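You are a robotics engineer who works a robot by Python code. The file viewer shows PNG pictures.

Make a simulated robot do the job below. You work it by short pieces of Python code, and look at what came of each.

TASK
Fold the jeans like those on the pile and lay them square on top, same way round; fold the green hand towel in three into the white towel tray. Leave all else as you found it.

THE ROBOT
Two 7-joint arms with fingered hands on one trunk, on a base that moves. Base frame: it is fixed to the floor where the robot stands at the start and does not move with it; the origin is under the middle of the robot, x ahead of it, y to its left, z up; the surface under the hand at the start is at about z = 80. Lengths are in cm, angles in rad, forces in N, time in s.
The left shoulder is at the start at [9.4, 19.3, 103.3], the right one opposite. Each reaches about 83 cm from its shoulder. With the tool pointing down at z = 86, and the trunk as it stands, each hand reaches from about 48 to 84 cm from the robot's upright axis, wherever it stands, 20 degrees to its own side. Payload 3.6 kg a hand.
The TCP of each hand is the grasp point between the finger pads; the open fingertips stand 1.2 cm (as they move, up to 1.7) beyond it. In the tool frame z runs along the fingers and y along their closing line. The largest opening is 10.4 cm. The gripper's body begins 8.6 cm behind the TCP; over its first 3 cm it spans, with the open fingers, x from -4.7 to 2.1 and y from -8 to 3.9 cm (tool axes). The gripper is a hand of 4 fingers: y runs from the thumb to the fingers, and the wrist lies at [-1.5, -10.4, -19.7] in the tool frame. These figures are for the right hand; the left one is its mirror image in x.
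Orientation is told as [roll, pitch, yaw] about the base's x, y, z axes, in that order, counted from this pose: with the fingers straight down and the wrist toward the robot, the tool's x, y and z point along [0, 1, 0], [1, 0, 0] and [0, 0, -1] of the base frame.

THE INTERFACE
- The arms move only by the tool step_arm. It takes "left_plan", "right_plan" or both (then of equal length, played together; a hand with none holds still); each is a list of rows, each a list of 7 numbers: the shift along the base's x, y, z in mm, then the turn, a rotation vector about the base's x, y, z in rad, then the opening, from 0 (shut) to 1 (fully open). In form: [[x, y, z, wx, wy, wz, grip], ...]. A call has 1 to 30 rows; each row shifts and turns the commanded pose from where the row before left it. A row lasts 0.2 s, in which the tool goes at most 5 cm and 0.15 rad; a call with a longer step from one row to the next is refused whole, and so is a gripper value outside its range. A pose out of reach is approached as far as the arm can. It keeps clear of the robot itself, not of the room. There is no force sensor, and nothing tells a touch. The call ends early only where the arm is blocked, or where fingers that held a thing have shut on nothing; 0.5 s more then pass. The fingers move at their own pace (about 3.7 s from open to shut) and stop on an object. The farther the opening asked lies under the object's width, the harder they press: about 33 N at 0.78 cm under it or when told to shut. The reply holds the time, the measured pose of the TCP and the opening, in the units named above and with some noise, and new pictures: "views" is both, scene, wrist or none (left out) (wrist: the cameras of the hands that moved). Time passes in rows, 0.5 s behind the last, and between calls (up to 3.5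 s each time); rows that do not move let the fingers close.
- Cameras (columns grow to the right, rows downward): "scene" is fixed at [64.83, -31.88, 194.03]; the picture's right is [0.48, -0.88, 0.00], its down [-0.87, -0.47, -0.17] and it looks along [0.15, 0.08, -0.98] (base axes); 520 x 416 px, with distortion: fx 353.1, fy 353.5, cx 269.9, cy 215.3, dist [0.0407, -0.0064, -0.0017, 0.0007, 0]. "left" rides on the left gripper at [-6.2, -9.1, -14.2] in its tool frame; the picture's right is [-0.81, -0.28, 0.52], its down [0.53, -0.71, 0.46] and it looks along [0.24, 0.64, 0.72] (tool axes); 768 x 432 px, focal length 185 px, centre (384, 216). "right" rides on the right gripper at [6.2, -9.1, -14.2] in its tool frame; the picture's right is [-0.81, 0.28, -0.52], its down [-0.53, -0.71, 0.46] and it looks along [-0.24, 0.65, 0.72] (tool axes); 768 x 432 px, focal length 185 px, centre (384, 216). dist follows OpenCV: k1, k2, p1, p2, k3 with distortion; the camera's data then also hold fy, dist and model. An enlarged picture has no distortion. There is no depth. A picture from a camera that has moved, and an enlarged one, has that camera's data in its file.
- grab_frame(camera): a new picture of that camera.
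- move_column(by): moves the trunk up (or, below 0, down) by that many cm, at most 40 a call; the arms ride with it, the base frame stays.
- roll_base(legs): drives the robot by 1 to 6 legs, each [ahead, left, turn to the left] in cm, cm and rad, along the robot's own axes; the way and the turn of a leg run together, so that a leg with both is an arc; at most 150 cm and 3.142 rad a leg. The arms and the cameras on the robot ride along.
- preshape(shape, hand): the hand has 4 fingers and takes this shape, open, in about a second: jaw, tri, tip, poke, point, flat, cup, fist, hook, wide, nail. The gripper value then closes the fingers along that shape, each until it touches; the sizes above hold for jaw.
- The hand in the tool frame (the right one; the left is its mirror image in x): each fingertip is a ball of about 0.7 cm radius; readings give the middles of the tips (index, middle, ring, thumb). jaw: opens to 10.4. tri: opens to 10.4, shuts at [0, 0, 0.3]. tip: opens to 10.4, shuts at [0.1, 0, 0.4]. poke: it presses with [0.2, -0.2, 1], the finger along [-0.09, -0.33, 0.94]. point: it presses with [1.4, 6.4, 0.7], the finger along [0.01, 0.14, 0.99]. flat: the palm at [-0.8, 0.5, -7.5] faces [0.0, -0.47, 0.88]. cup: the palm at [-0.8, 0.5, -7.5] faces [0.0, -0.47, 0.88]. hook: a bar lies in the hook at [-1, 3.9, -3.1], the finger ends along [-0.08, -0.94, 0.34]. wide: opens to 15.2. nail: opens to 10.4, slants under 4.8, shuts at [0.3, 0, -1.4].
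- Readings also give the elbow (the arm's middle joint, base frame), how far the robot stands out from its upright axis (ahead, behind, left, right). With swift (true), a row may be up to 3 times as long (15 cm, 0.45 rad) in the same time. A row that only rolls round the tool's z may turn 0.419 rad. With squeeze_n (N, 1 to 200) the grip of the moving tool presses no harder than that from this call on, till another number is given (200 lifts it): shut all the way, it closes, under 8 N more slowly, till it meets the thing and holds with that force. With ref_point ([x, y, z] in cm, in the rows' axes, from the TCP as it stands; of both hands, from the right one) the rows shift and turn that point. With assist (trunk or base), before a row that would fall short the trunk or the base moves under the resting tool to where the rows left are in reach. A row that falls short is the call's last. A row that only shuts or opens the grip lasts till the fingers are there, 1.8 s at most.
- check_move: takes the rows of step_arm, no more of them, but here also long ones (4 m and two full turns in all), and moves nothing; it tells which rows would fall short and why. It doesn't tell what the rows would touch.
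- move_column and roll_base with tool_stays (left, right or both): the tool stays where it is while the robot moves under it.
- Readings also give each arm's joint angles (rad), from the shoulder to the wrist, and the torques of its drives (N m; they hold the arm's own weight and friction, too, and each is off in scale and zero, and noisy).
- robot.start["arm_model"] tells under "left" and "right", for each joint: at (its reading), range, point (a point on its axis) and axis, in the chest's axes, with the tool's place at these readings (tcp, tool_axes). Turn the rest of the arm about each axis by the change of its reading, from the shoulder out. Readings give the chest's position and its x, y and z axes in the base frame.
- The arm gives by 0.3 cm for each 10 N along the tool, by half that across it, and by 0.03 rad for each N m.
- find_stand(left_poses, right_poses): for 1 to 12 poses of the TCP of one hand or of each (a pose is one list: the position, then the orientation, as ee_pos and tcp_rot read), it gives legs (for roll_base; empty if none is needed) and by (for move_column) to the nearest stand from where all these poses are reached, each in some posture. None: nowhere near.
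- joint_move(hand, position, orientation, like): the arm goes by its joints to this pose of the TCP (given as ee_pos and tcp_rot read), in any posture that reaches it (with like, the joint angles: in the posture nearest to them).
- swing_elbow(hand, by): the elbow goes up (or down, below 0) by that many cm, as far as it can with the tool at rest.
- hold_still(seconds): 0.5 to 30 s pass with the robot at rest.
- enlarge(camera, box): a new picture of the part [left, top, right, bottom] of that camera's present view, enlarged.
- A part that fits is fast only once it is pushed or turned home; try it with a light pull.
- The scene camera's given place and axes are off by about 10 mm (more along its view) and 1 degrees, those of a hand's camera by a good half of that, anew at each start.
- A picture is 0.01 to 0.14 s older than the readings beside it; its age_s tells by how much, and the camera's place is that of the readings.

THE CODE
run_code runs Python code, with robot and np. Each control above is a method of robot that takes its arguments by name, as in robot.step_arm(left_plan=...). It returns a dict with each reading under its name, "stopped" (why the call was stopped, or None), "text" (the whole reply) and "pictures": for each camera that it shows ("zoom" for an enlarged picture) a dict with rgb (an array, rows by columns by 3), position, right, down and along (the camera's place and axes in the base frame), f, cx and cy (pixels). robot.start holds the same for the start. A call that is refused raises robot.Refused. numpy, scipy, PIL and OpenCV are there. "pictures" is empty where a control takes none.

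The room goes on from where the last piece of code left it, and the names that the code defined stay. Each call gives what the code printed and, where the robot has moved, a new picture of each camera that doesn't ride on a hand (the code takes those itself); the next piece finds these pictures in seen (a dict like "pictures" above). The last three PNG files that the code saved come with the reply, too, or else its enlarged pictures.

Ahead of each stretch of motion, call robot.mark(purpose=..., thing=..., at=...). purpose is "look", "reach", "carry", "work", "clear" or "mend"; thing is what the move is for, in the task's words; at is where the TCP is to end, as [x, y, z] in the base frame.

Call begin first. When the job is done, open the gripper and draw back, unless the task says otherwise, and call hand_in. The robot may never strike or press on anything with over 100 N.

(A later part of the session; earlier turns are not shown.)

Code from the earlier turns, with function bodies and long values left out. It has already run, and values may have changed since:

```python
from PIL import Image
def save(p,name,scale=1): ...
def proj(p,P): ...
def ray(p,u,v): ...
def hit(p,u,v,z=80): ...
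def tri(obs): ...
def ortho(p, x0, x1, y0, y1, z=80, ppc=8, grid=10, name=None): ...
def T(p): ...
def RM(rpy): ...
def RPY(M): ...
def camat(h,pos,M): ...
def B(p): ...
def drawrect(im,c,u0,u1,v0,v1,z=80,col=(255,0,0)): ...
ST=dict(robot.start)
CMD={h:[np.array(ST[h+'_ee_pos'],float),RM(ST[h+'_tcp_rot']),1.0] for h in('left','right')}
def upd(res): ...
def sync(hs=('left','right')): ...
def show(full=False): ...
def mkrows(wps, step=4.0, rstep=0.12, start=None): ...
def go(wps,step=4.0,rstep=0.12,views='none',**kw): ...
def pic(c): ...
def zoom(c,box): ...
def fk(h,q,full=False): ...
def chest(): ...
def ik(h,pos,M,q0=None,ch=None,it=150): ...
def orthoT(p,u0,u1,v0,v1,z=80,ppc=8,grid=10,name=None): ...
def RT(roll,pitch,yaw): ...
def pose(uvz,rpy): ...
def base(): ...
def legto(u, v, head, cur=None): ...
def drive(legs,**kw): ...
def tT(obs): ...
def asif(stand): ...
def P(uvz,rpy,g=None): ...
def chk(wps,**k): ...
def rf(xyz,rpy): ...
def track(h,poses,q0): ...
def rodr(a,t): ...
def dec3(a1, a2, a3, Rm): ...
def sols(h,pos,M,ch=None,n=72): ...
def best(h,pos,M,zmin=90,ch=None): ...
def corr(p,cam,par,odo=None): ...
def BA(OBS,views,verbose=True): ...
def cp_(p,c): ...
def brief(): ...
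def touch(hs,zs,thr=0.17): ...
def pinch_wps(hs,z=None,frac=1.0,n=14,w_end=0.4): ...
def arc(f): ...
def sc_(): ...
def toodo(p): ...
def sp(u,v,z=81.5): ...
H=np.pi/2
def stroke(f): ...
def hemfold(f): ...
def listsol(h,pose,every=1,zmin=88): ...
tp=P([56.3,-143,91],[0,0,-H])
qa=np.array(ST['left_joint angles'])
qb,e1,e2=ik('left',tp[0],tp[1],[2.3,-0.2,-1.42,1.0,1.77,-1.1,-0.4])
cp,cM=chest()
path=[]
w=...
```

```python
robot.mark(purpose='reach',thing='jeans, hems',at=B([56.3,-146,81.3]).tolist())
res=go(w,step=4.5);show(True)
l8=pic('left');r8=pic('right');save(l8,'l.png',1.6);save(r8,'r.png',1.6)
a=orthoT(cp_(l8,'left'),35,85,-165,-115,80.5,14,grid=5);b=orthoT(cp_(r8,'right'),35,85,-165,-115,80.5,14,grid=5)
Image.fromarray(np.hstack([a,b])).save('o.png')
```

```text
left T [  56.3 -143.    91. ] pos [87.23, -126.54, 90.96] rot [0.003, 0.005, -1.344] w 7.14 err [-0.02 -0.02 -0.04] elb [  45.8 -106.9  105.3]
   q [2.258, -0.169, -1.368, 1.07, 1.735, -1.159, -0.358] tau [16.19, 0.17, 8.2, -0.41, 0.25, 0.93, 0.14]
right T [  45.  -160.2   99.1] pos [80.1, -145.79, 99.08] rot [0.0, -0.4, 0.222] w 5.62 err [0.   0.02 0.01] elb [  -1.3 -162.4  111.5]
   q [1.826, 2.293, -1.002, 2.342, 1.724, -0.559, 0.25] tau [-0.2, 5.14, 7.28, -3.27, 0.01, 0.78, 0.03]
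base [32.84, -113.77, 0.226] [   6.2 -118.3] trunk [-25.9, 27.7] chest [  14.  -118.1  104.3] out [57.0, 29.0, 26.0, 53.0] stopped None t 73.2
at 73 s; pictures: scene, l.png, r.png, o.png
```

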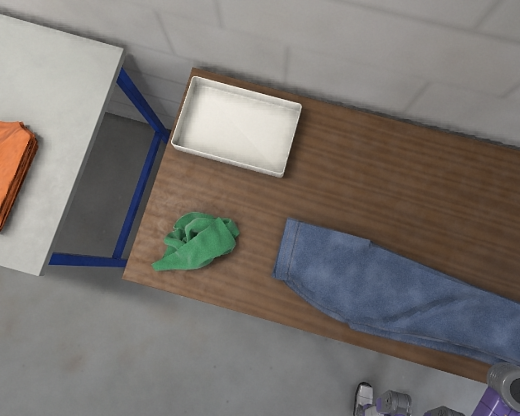

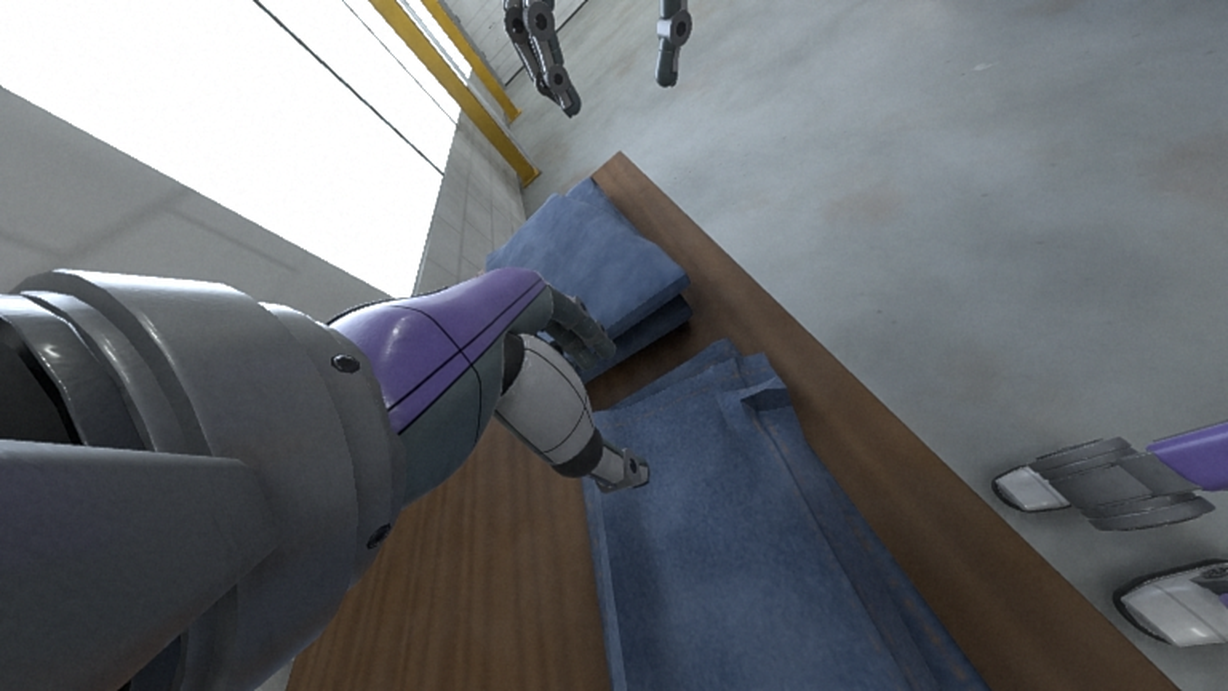

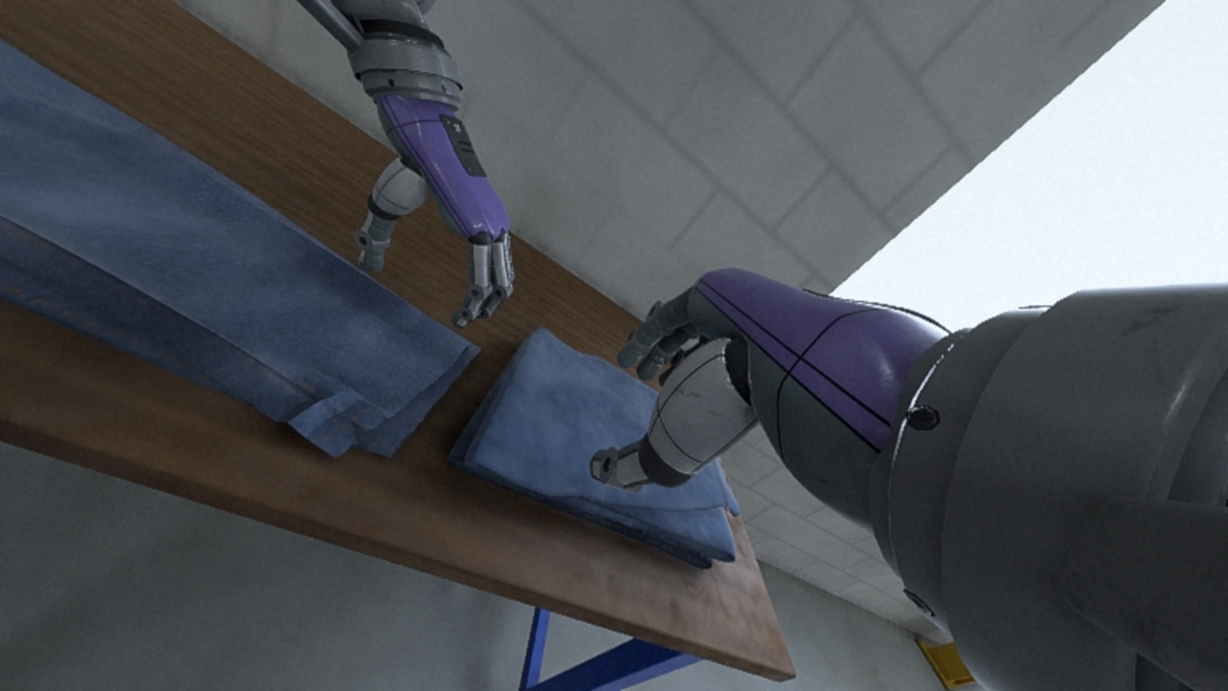

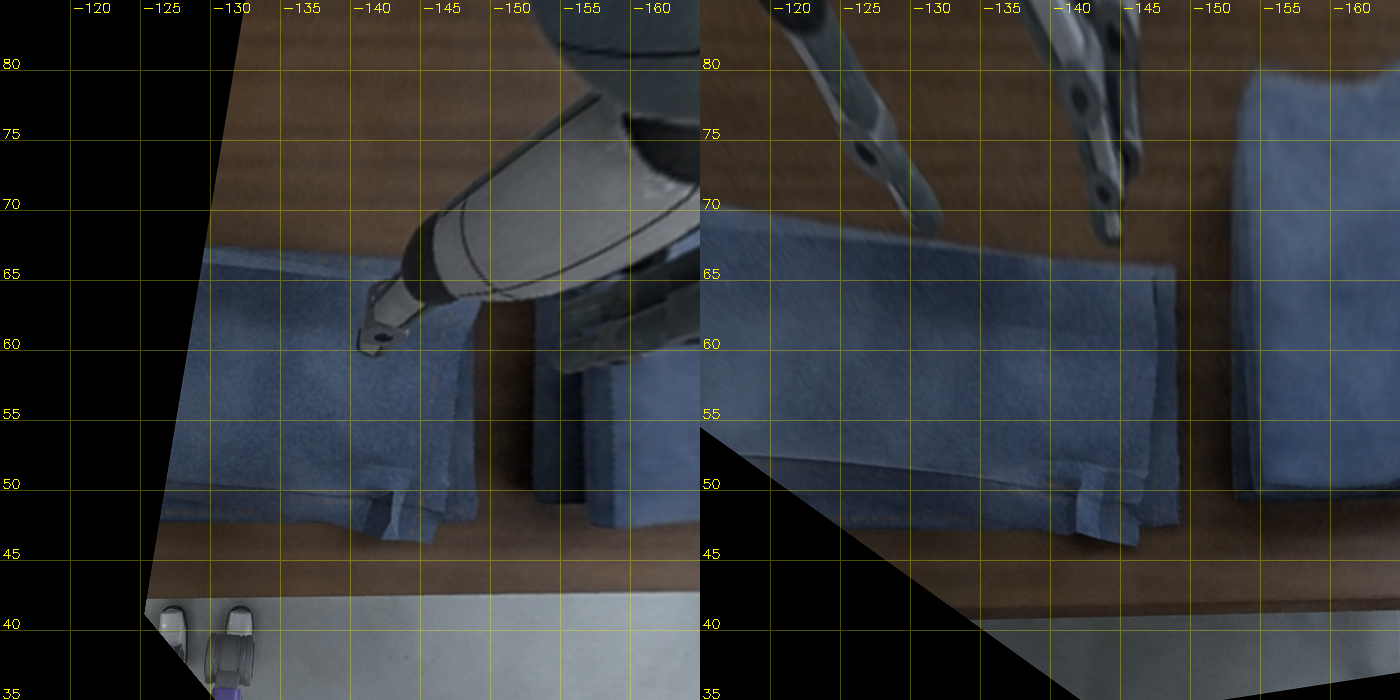

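```python
res=go([dict(left=P([56.6,-146.5,84.5],[0,0.05,-H],0.62)),dict(left=P([56.6,-146.5,81.8],[0,0.05,-H],0.62),n=3)],step=2.5);brief()
touch(['left'],[81.3],thr=0.2)
save(zoom('right',[150,120,400,320]),'r.png',1.5);save(zoom('left',[290,170,490,350]),'l.png',1.5)
```

```text
l z 81.78 cmd 81.80 w 6.53 tau [16.  -0.5  6.6 -0.9  0.2  0.8  0. ] tips z [0.37 0.36 0.04 0.36] | r z 99.08 cmd 99.07 w 5.62 tau [-1.   5.5  7.4 -3.2  0.   0.8  0. ] tips z [0.43 0.34 0.   0.3 ]
l z 81.40 cmd 81.30 w 6.53 tau [16.1 -0.8  6.1 -1.   0.2  0.5  0.1] tips z [0.37 0.36 0.04 0.36] | r z 99.08 cmd 99.07 w 5.62 tau [-1.   5.5  7.5 -3.3 -0.   0.8  0. ] tips z [0.43 0.34 0.   0.3 ]
at 76 s; pictures: scene, r.png, l.png
```

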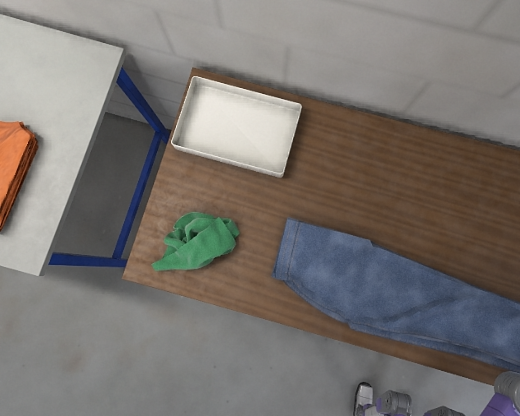

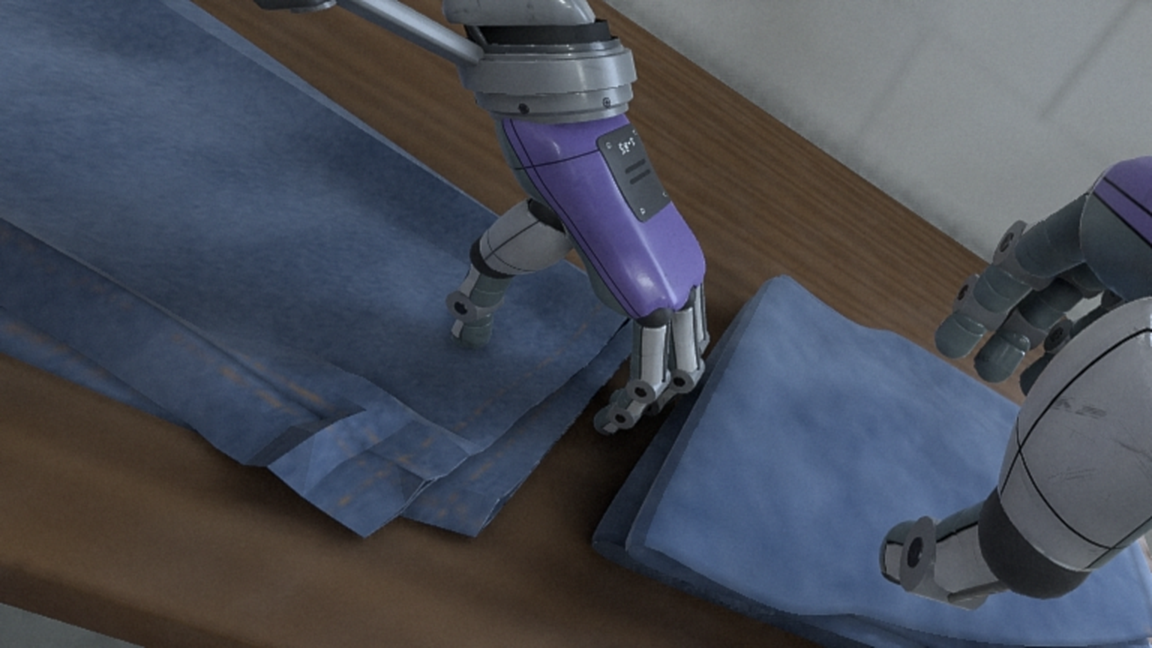

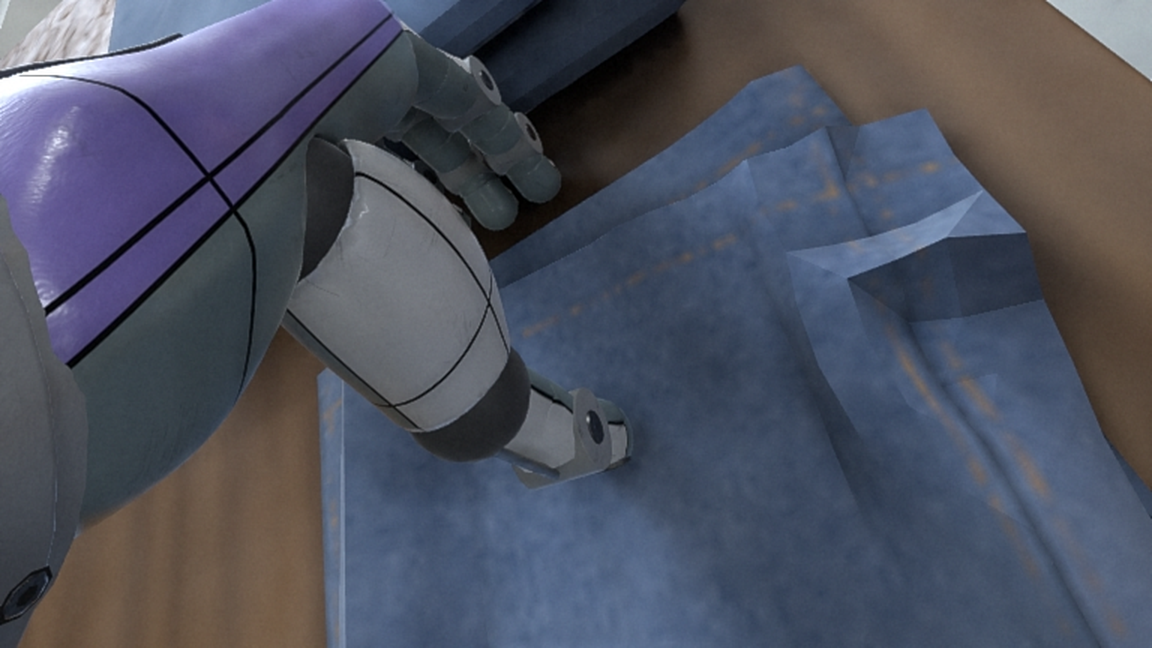

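```python
pre=dict(left=(np.r_[CMD['left'][0][:2],81.0],None,None),n=1)
res=go([pre]+pinch_wps(['left'],z=80.95,n=16));brief();print(T(CMD['left'][0]))
save(zoom('right',[150,120,400,320]),'r0.png',1.5)
robot.mark(purpose='work',thing='jeans, hems folded in',at=B([58,-86,85]).tolist())
res=go([dict(left=P([56.6,-142.2,87],[0,-0.05,-H]))],step=1.5);brief()
save(zoom('right',[150,120,400,320]),'r.png',1.5);save(zoom('left',[290,130,560,370]),'l.png',1.5)
```

```text
l z 81.31 cmd 80.95 w 0.68 tau [14.4  0.1  4.8 -1.3 -0.2 -0.2  0. ] tips z [ 0.34  0.36  0.13 -0.29] | r z 99.09 cmd 99.07 w 5.62 tau [-0.6  5.6  7.6 -3.  -0.   0.8  0. ] tips z [0.43 0.34 0.   0.3 ]
[  56.6 -143.5   81. ]
l z 87.09 cmd 87.00 w 0.26 tau [16.8 -0.4  9.  -1.2  0.4  0.8  0.1] tips z [ 0.32  0.4   0.06 -0.22] | r z 99.09 cmd 99.07 w 5.62 tau [-1.   5.8  7.4 -3.1 -0.   0.8  0. ] tips z [0.43 0.34 0.   0.3 ]
at 82 s; pictures: scene, r0.png, r.png, l.png
```

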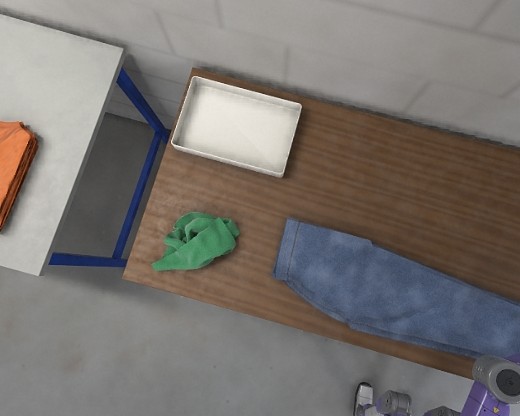

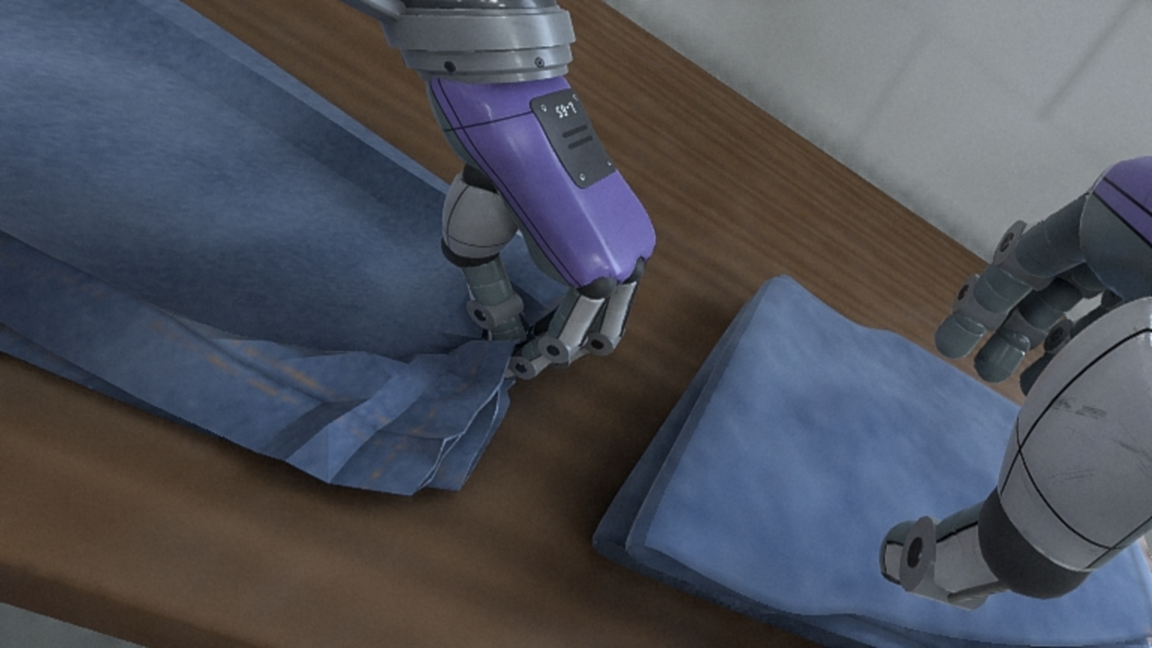

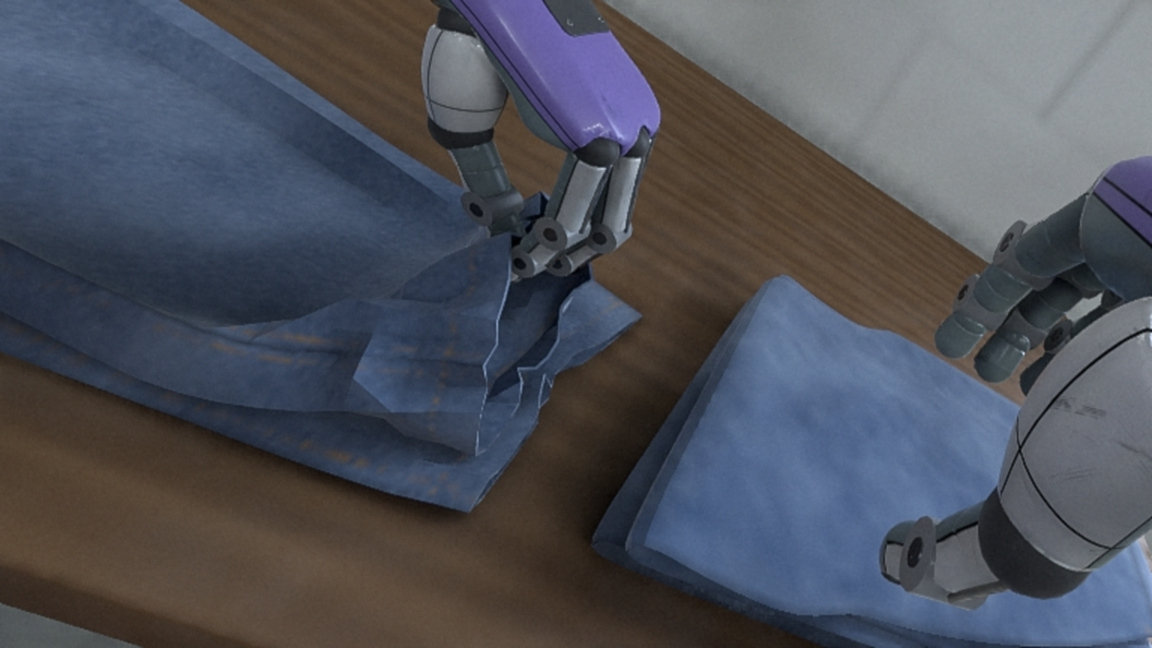

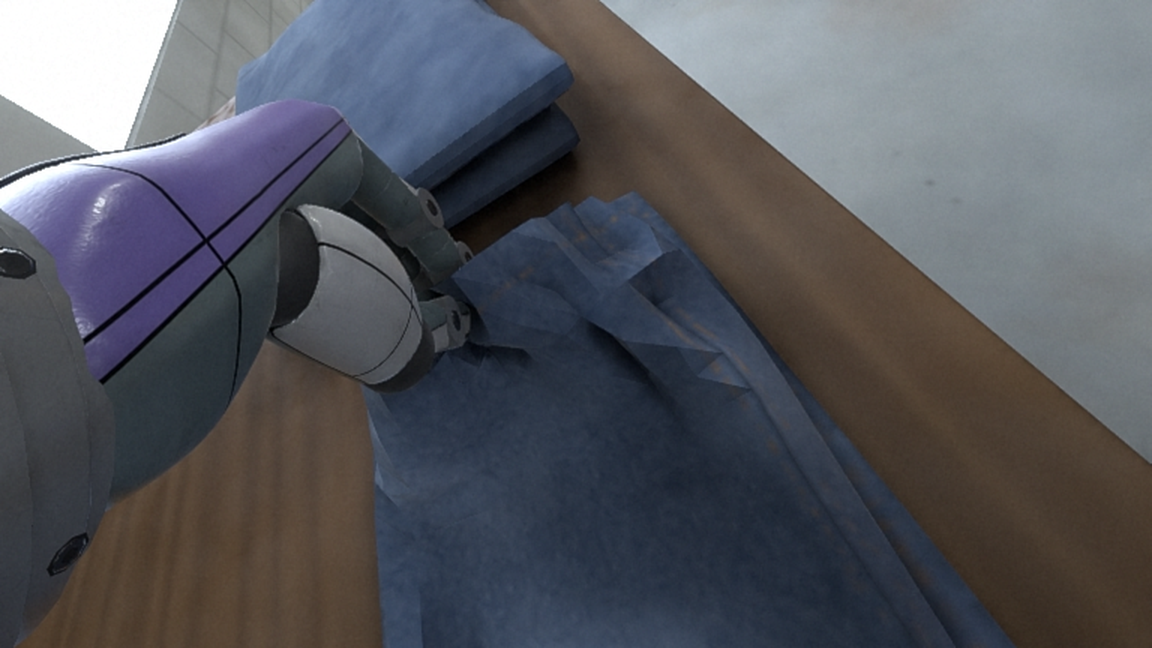

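```python
save(zoom('right',[215,160,335,290]),'r.png',1.8)
print(ST['left_fingertips'])
```

```text
[[-0.68, 0.82, 0.32], [1.07, 1.03, 0.4], [2.79, 0.48, 0.06], [0.32, 0.46, -0.22]]
at 82 s; pictures: r.png
```

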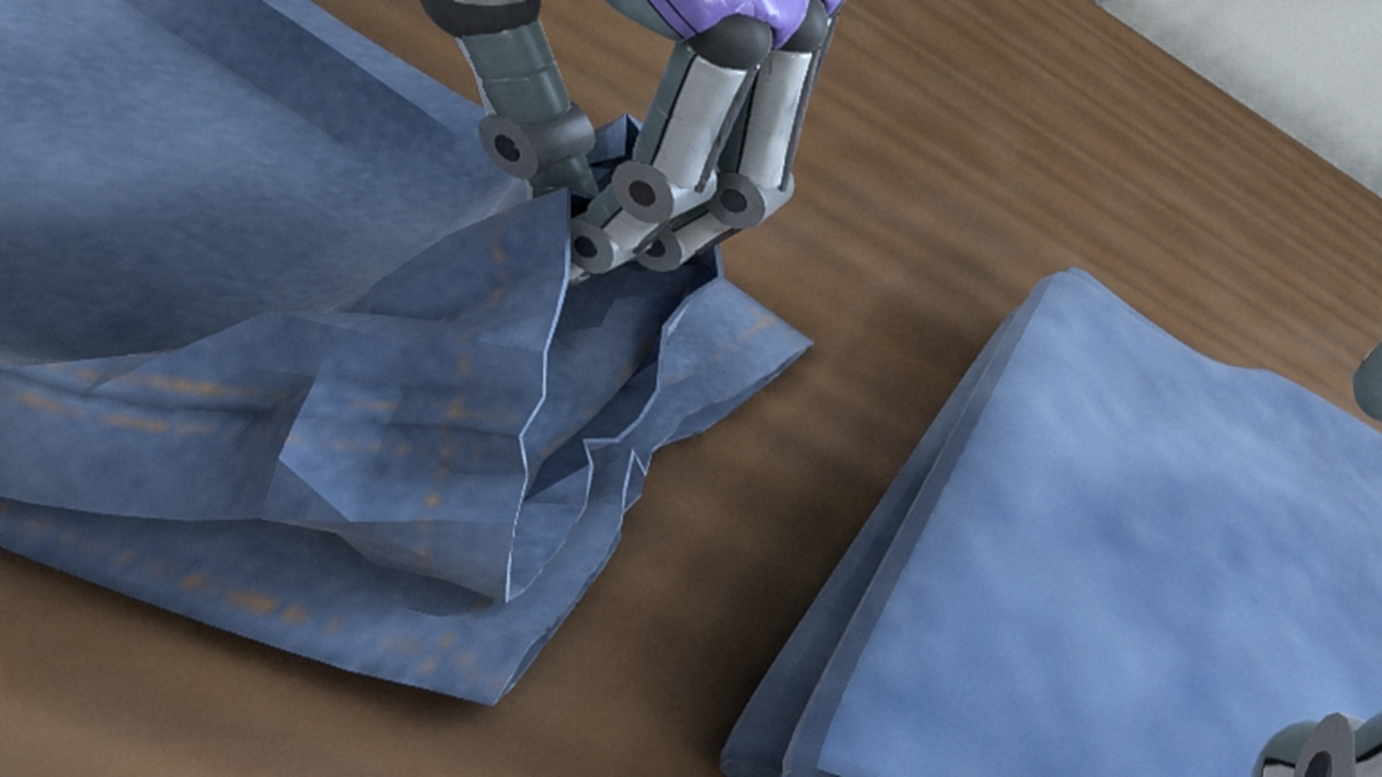

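```python
robot.mark(purpose='work',thing='jeans, upper hem folded in',at=B([56.8,-85,85]).tolist())
def hemarc(u=56.7,vf=-115,dz=0):
    return [dict(left=P([u,vf+dv,z+dz],[0,pt,-H])) for dv,z,pt in [(-21,97,-0.15),(-11,104.5,-0.3),(0,107,-0.42),(12,104,-0.55),(22.5,96.5,-0.65),(28,89.5,-0.7),(30,85.5,-0.7)]]
w=hemarc()
c=chk(w)
if 'every row' in c['text']:
    res=go(w[:3],step=2.6);brief()
    save(pic('right'),'r.png',1.6);save(pic('left'),'l.png',1.6)
    save(zoom('scene',[330,220,520,400]),'z.png',2)
```

```text
every row is in reach
l z 107.09 cmd 107.00 w 0.00 tau [16.3 -0.7  8.2 -1.7  0.6  1.   0.1] tips z [ 0.35  0.51  0.06 -0.22] | r z 99.08 cmd 99.07 w 5.62 tau [-0.9  5.9  7.6 -3.  -0.1  0.8  0.1] tips z [0.43 0.34 0.   0.3 ]
at 87 s; pictures: scene, r.png, l.png, z.png
```

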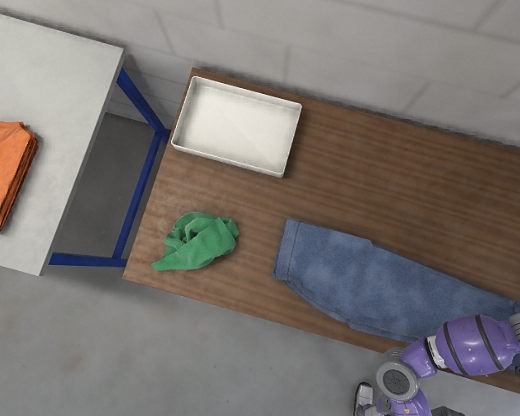

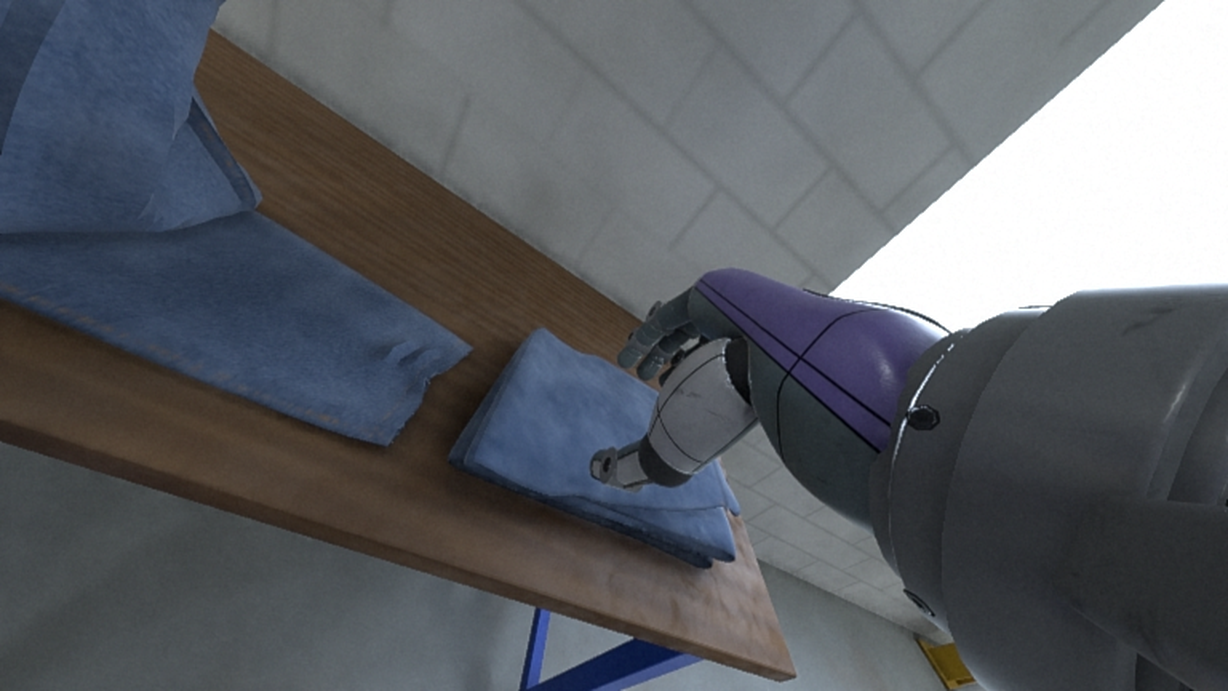

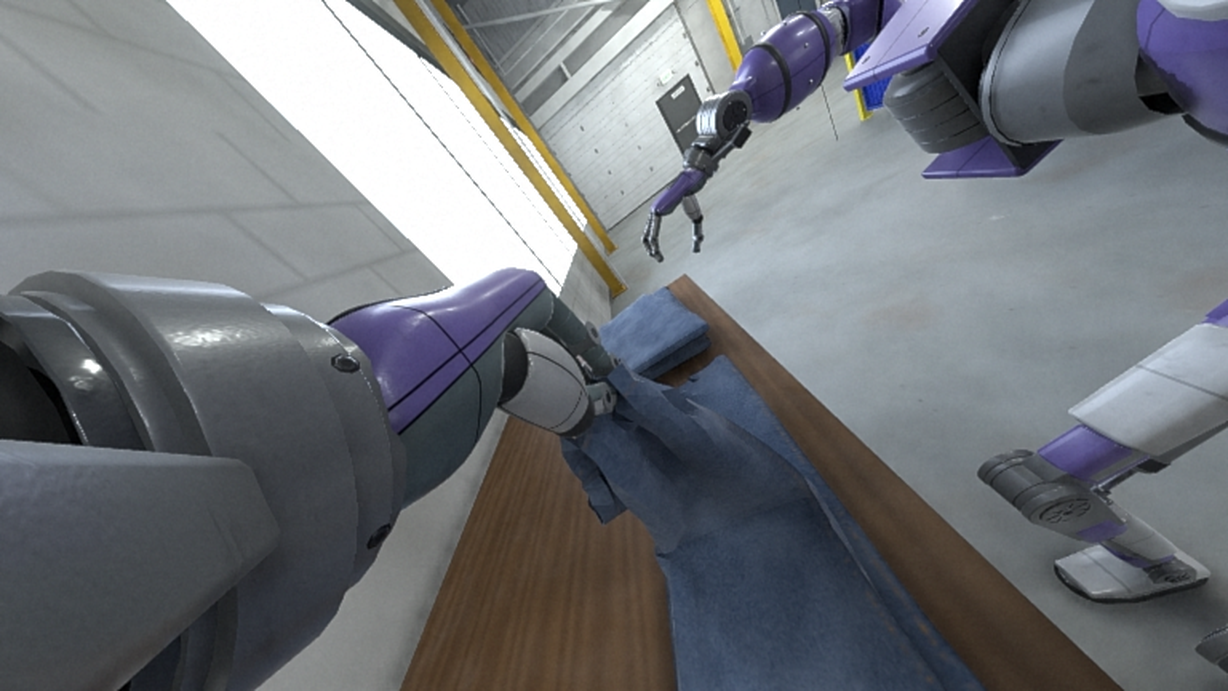

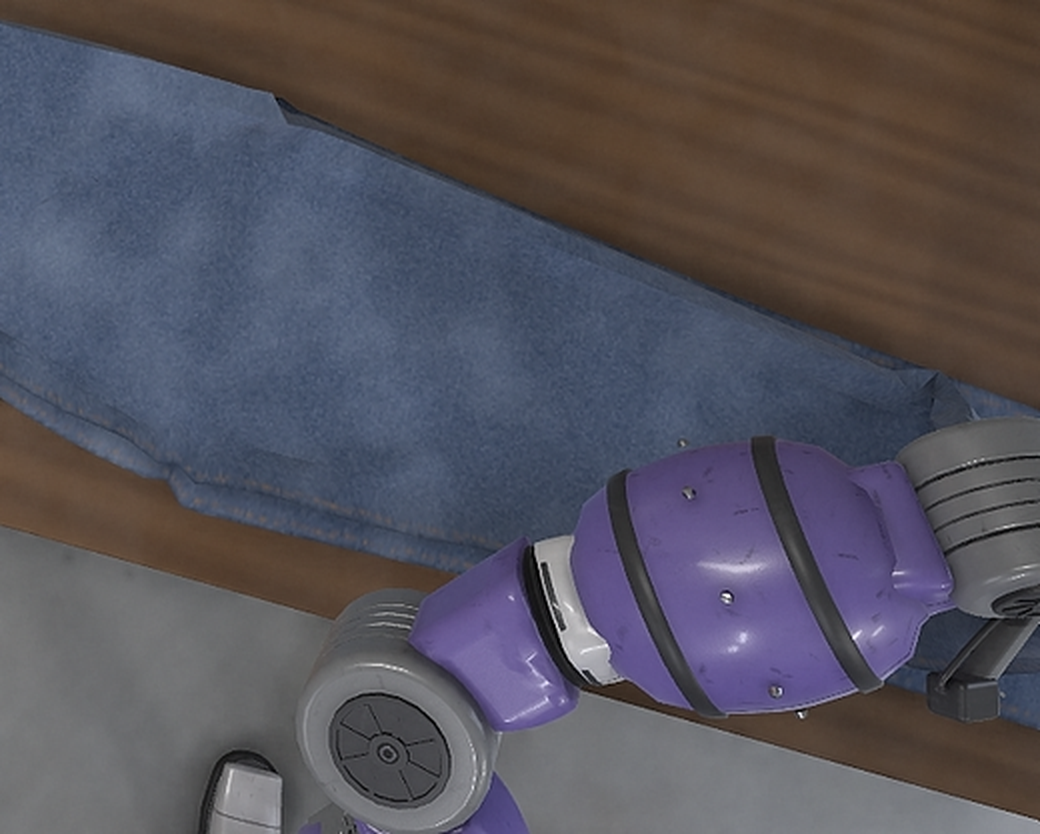

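```python
res=go(w[3:],step=2.4);brief()
save(pic('right'),'r.png',1.6);save(pic('left'),'l.png',1.6)
za=cp_(zoom('scene',[250,170,520,386]),'scene');orthoT(za,35,90,-130,-35,82,14,grid=5,name='o.png')
```

```text
l z 85.58 cmd 85.50 w 0.01 tau [12.6  5.1  7.   1.2  1.   0.1  0.1] tips z [ 0.35  0.5   0.06 -0.22] | r z 99.08 cmd 99.07 w 5.62 tau [-1.2  5.3  7.3 -3.  -0.1  0.8  0. ] tips z [0.43 0.34 0.   0.3 ]
at 91 s; pictures: scene, r.png, l.png, o.png
```

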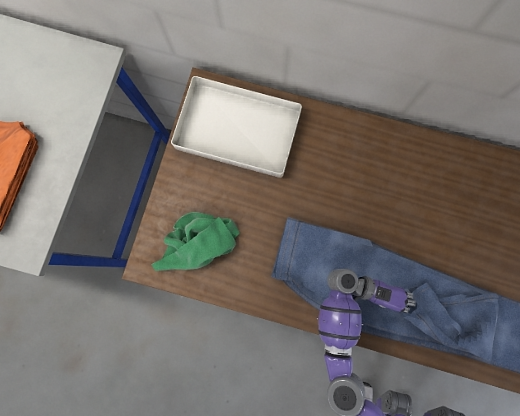

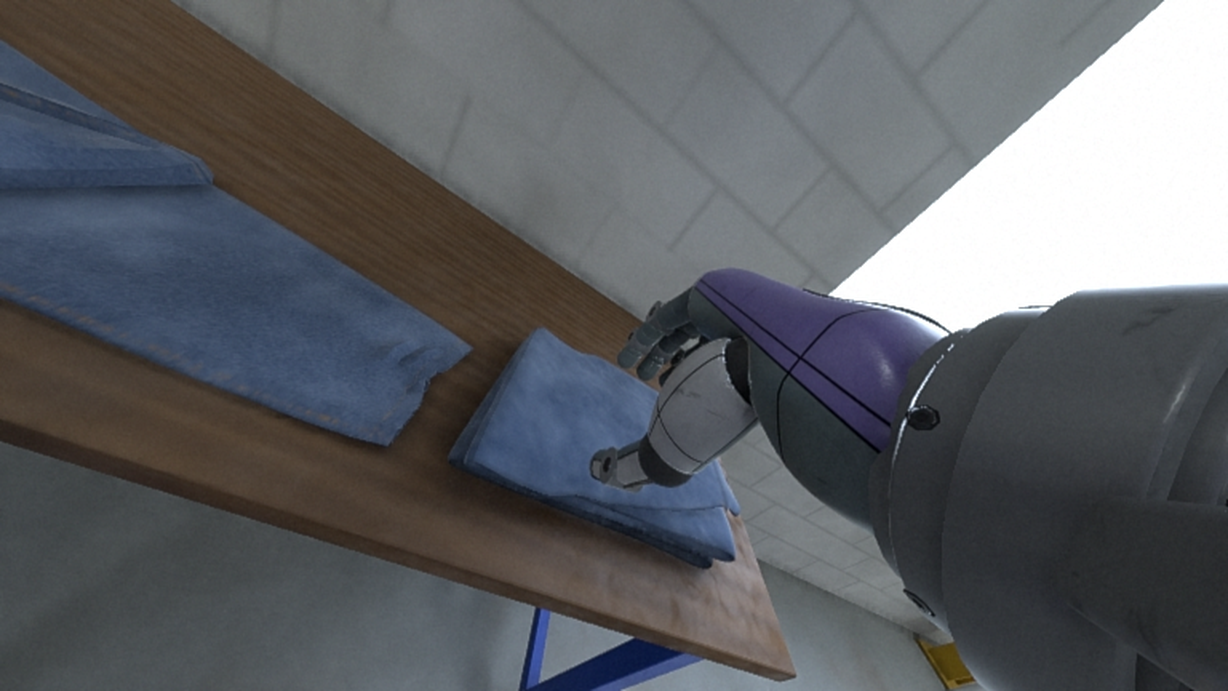

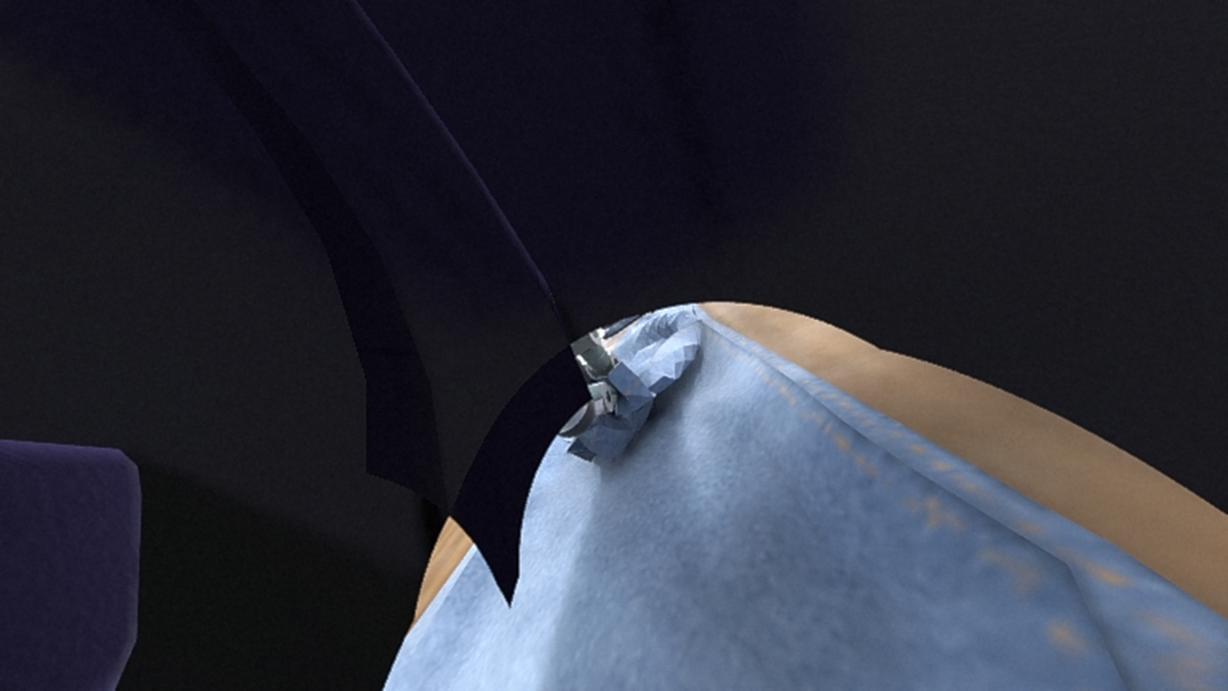

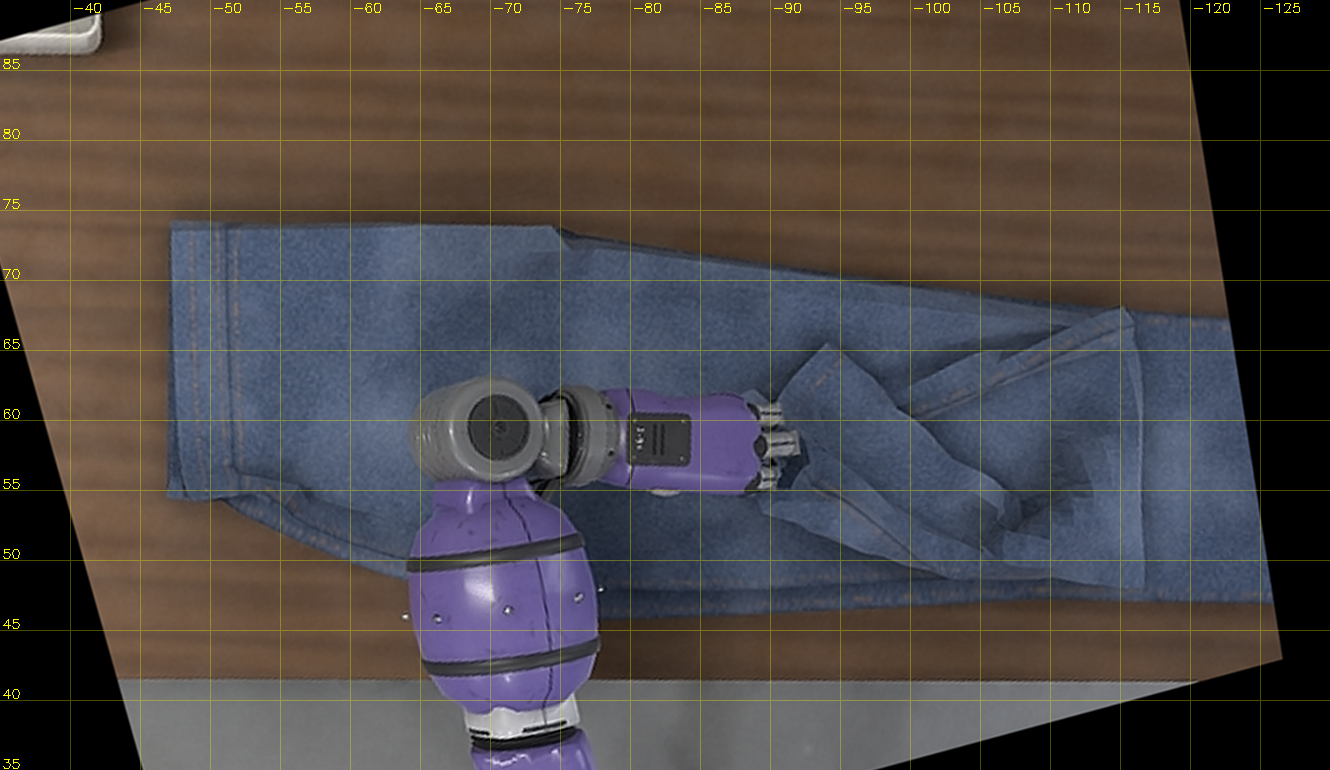

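```python
save(zoom('scene',[395,265,515,375]),'z.png',2.4)
save(zoom('left',[340,180,460,300]),'l.png',1.6)
print(ST['left_joint angles'])
```

```text
[1.607, 1.082, -0.873, 0.995, 2.594, -1.744, -1.632]
at 91 s; pictures: z.png, l.png
```

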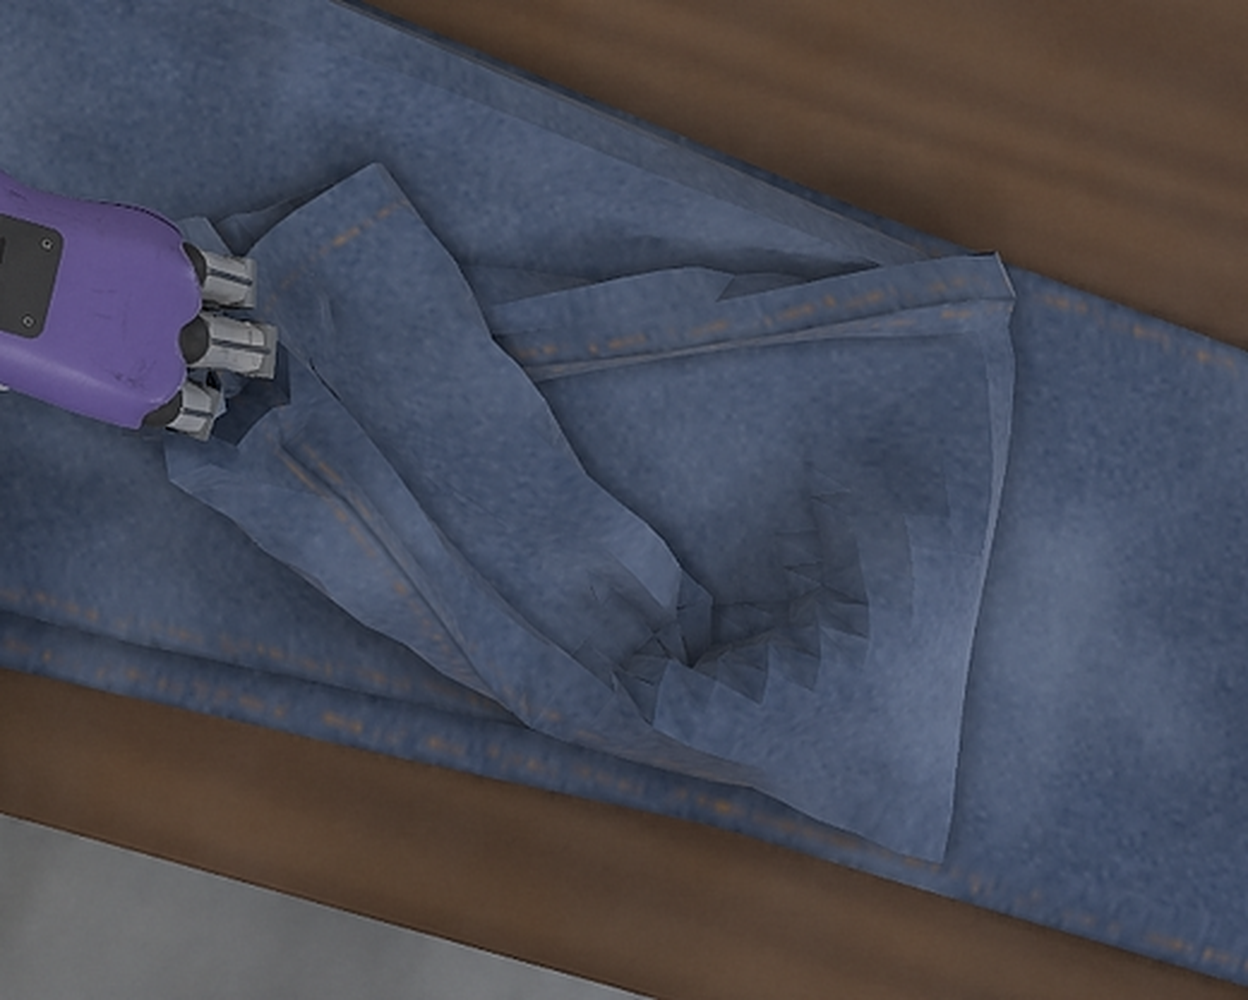

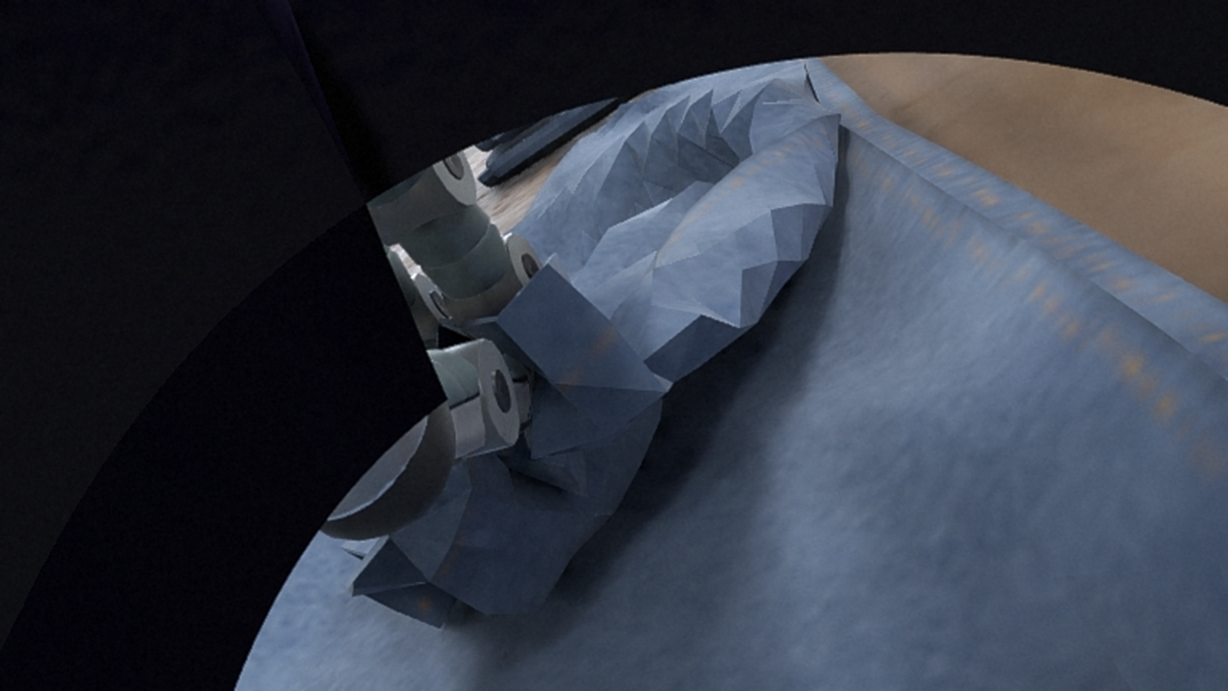

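```python
robot.mark(purpose='mend',thing='jeans, upper leg laid out again',at=B([56.7,-145.5,84]).tolist())
w=[dict(left=P([56.7,v,z],[0,pt,-H])) for v,z,pt in [(-87,90,-0.68),(-93,98.5,-0.6),(-103,106,-0.5),(-115,109.5,-0.4),(-126,107,-0.25),(-136,99,-0.12),(-142.5,90,0),(-145.3,84,0.05)]]
c=chk(w)
if 'every row' in c['text']:
    res=go(w,step=3);brief()
    save(zoom('right',[60,90,380,320]),'r.png',1.6);save(pic('left'),'l.png',1.6)
```

```text
every row is in reach
l z 84.06 cmd 84.00 w 0.00 tau [16.4 -0.7  7.2 -0.7  0.4  1.1  0.2] tips z [ 0.35  0.5   0.06 -0.22] | r z 99.06 cmd 99.07 w 5.62 tau [-0.2  5.9  7.2 -3.4  0.   0.8 -0. ] tips z [0.43 0.34 0.   0.3 ]
at 98 s; pictures: scene, r.png, l.png
```

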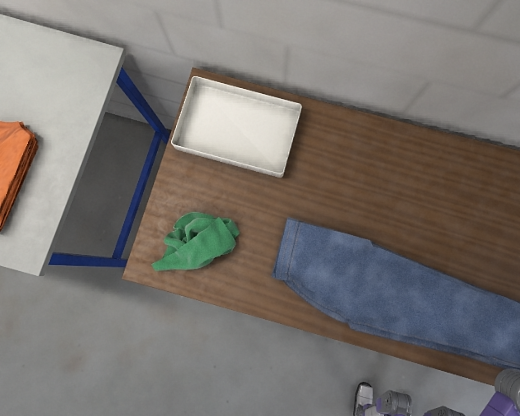

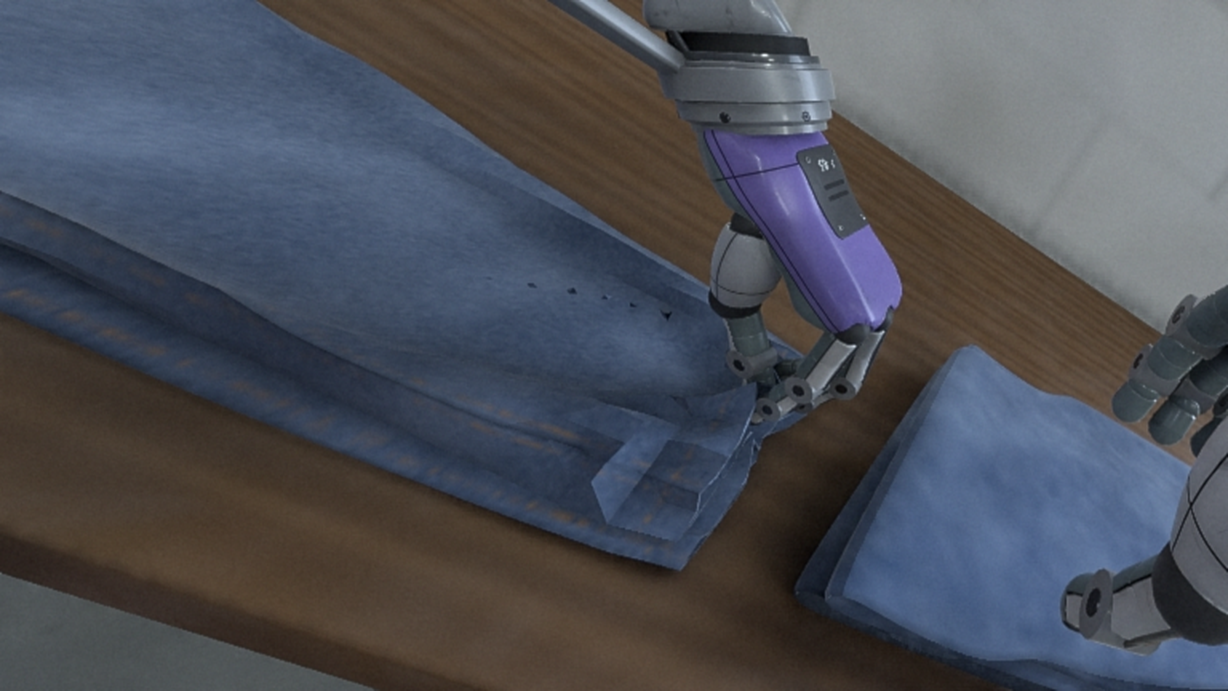

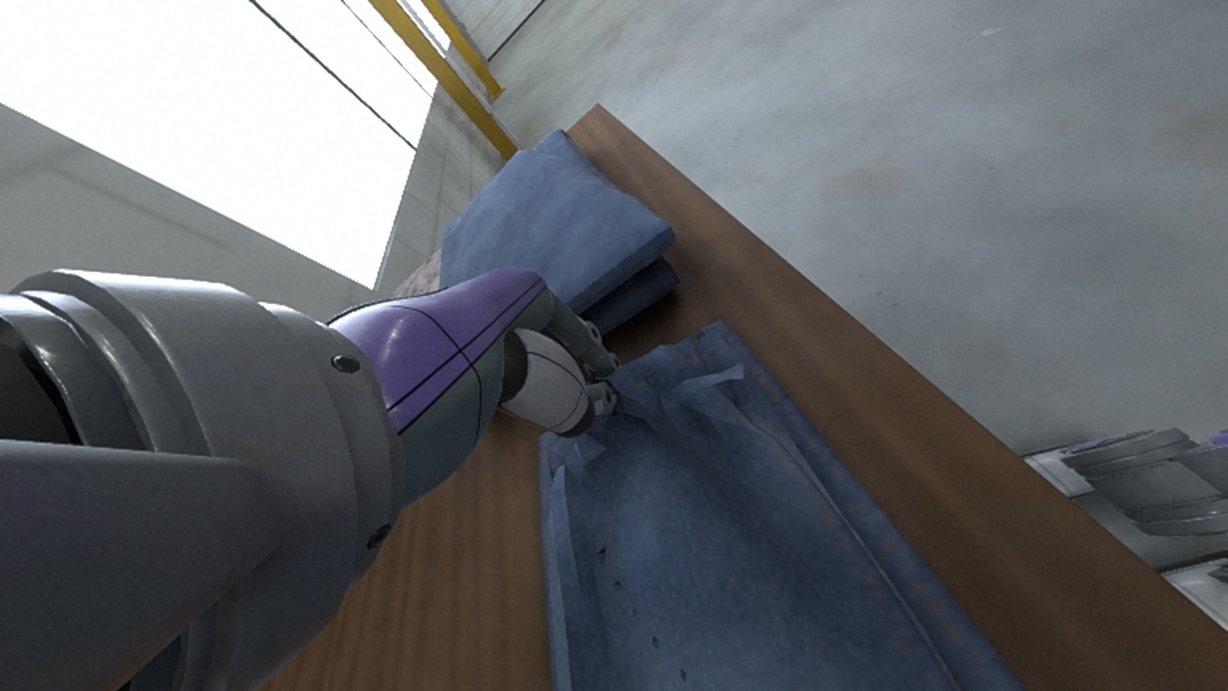

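```python
robot.mark(purpose='clear',thing='jeans, upper hem',at=B([58,-147,91]).tolist())
res=go([dict(left=P([56.7,-146,83.6],[0,0.05,-H],0.35),n=7),dict(left=P([56.7,-147.3,86],[0,0.03,-H],0.45),n=2),dict(left=P([57.5,-146,92],[0,0,-H],0.52))],step=2.5);brief()
l8=pic('left');r8=pic('right')
save(zoom('right',[60,90,380,320]),'r.png',1.6);save(l8,'l.png',1.6)
a=orthoT(cp_(l8,'left'),35,85,-165,-115,81,14,grid=5);b=orthoT(cp_(zoom('right',[0,60,400,330]),'right'),35,85,-165,-115,81,14,grid=5)
Image.fromarray(np.hstack([a,b])).save('o.png')
```

```text
l z 92.12 cmd 92.00 w 5.33 tau [15.7  0.6  6.3 -1.4  0.4  0.8  0.1] tips z [0.42 0.36 0.02 0.34] | r z 99.08 cmd 99.07 w 5.62 tau [-0.8  5.6  7.5 -3.1 -0.   0.8  0.1] tips z [0.43 0.34 0.   0.3 ]
at 101 s; pictures: scene, r.png, l.png, o.png
```

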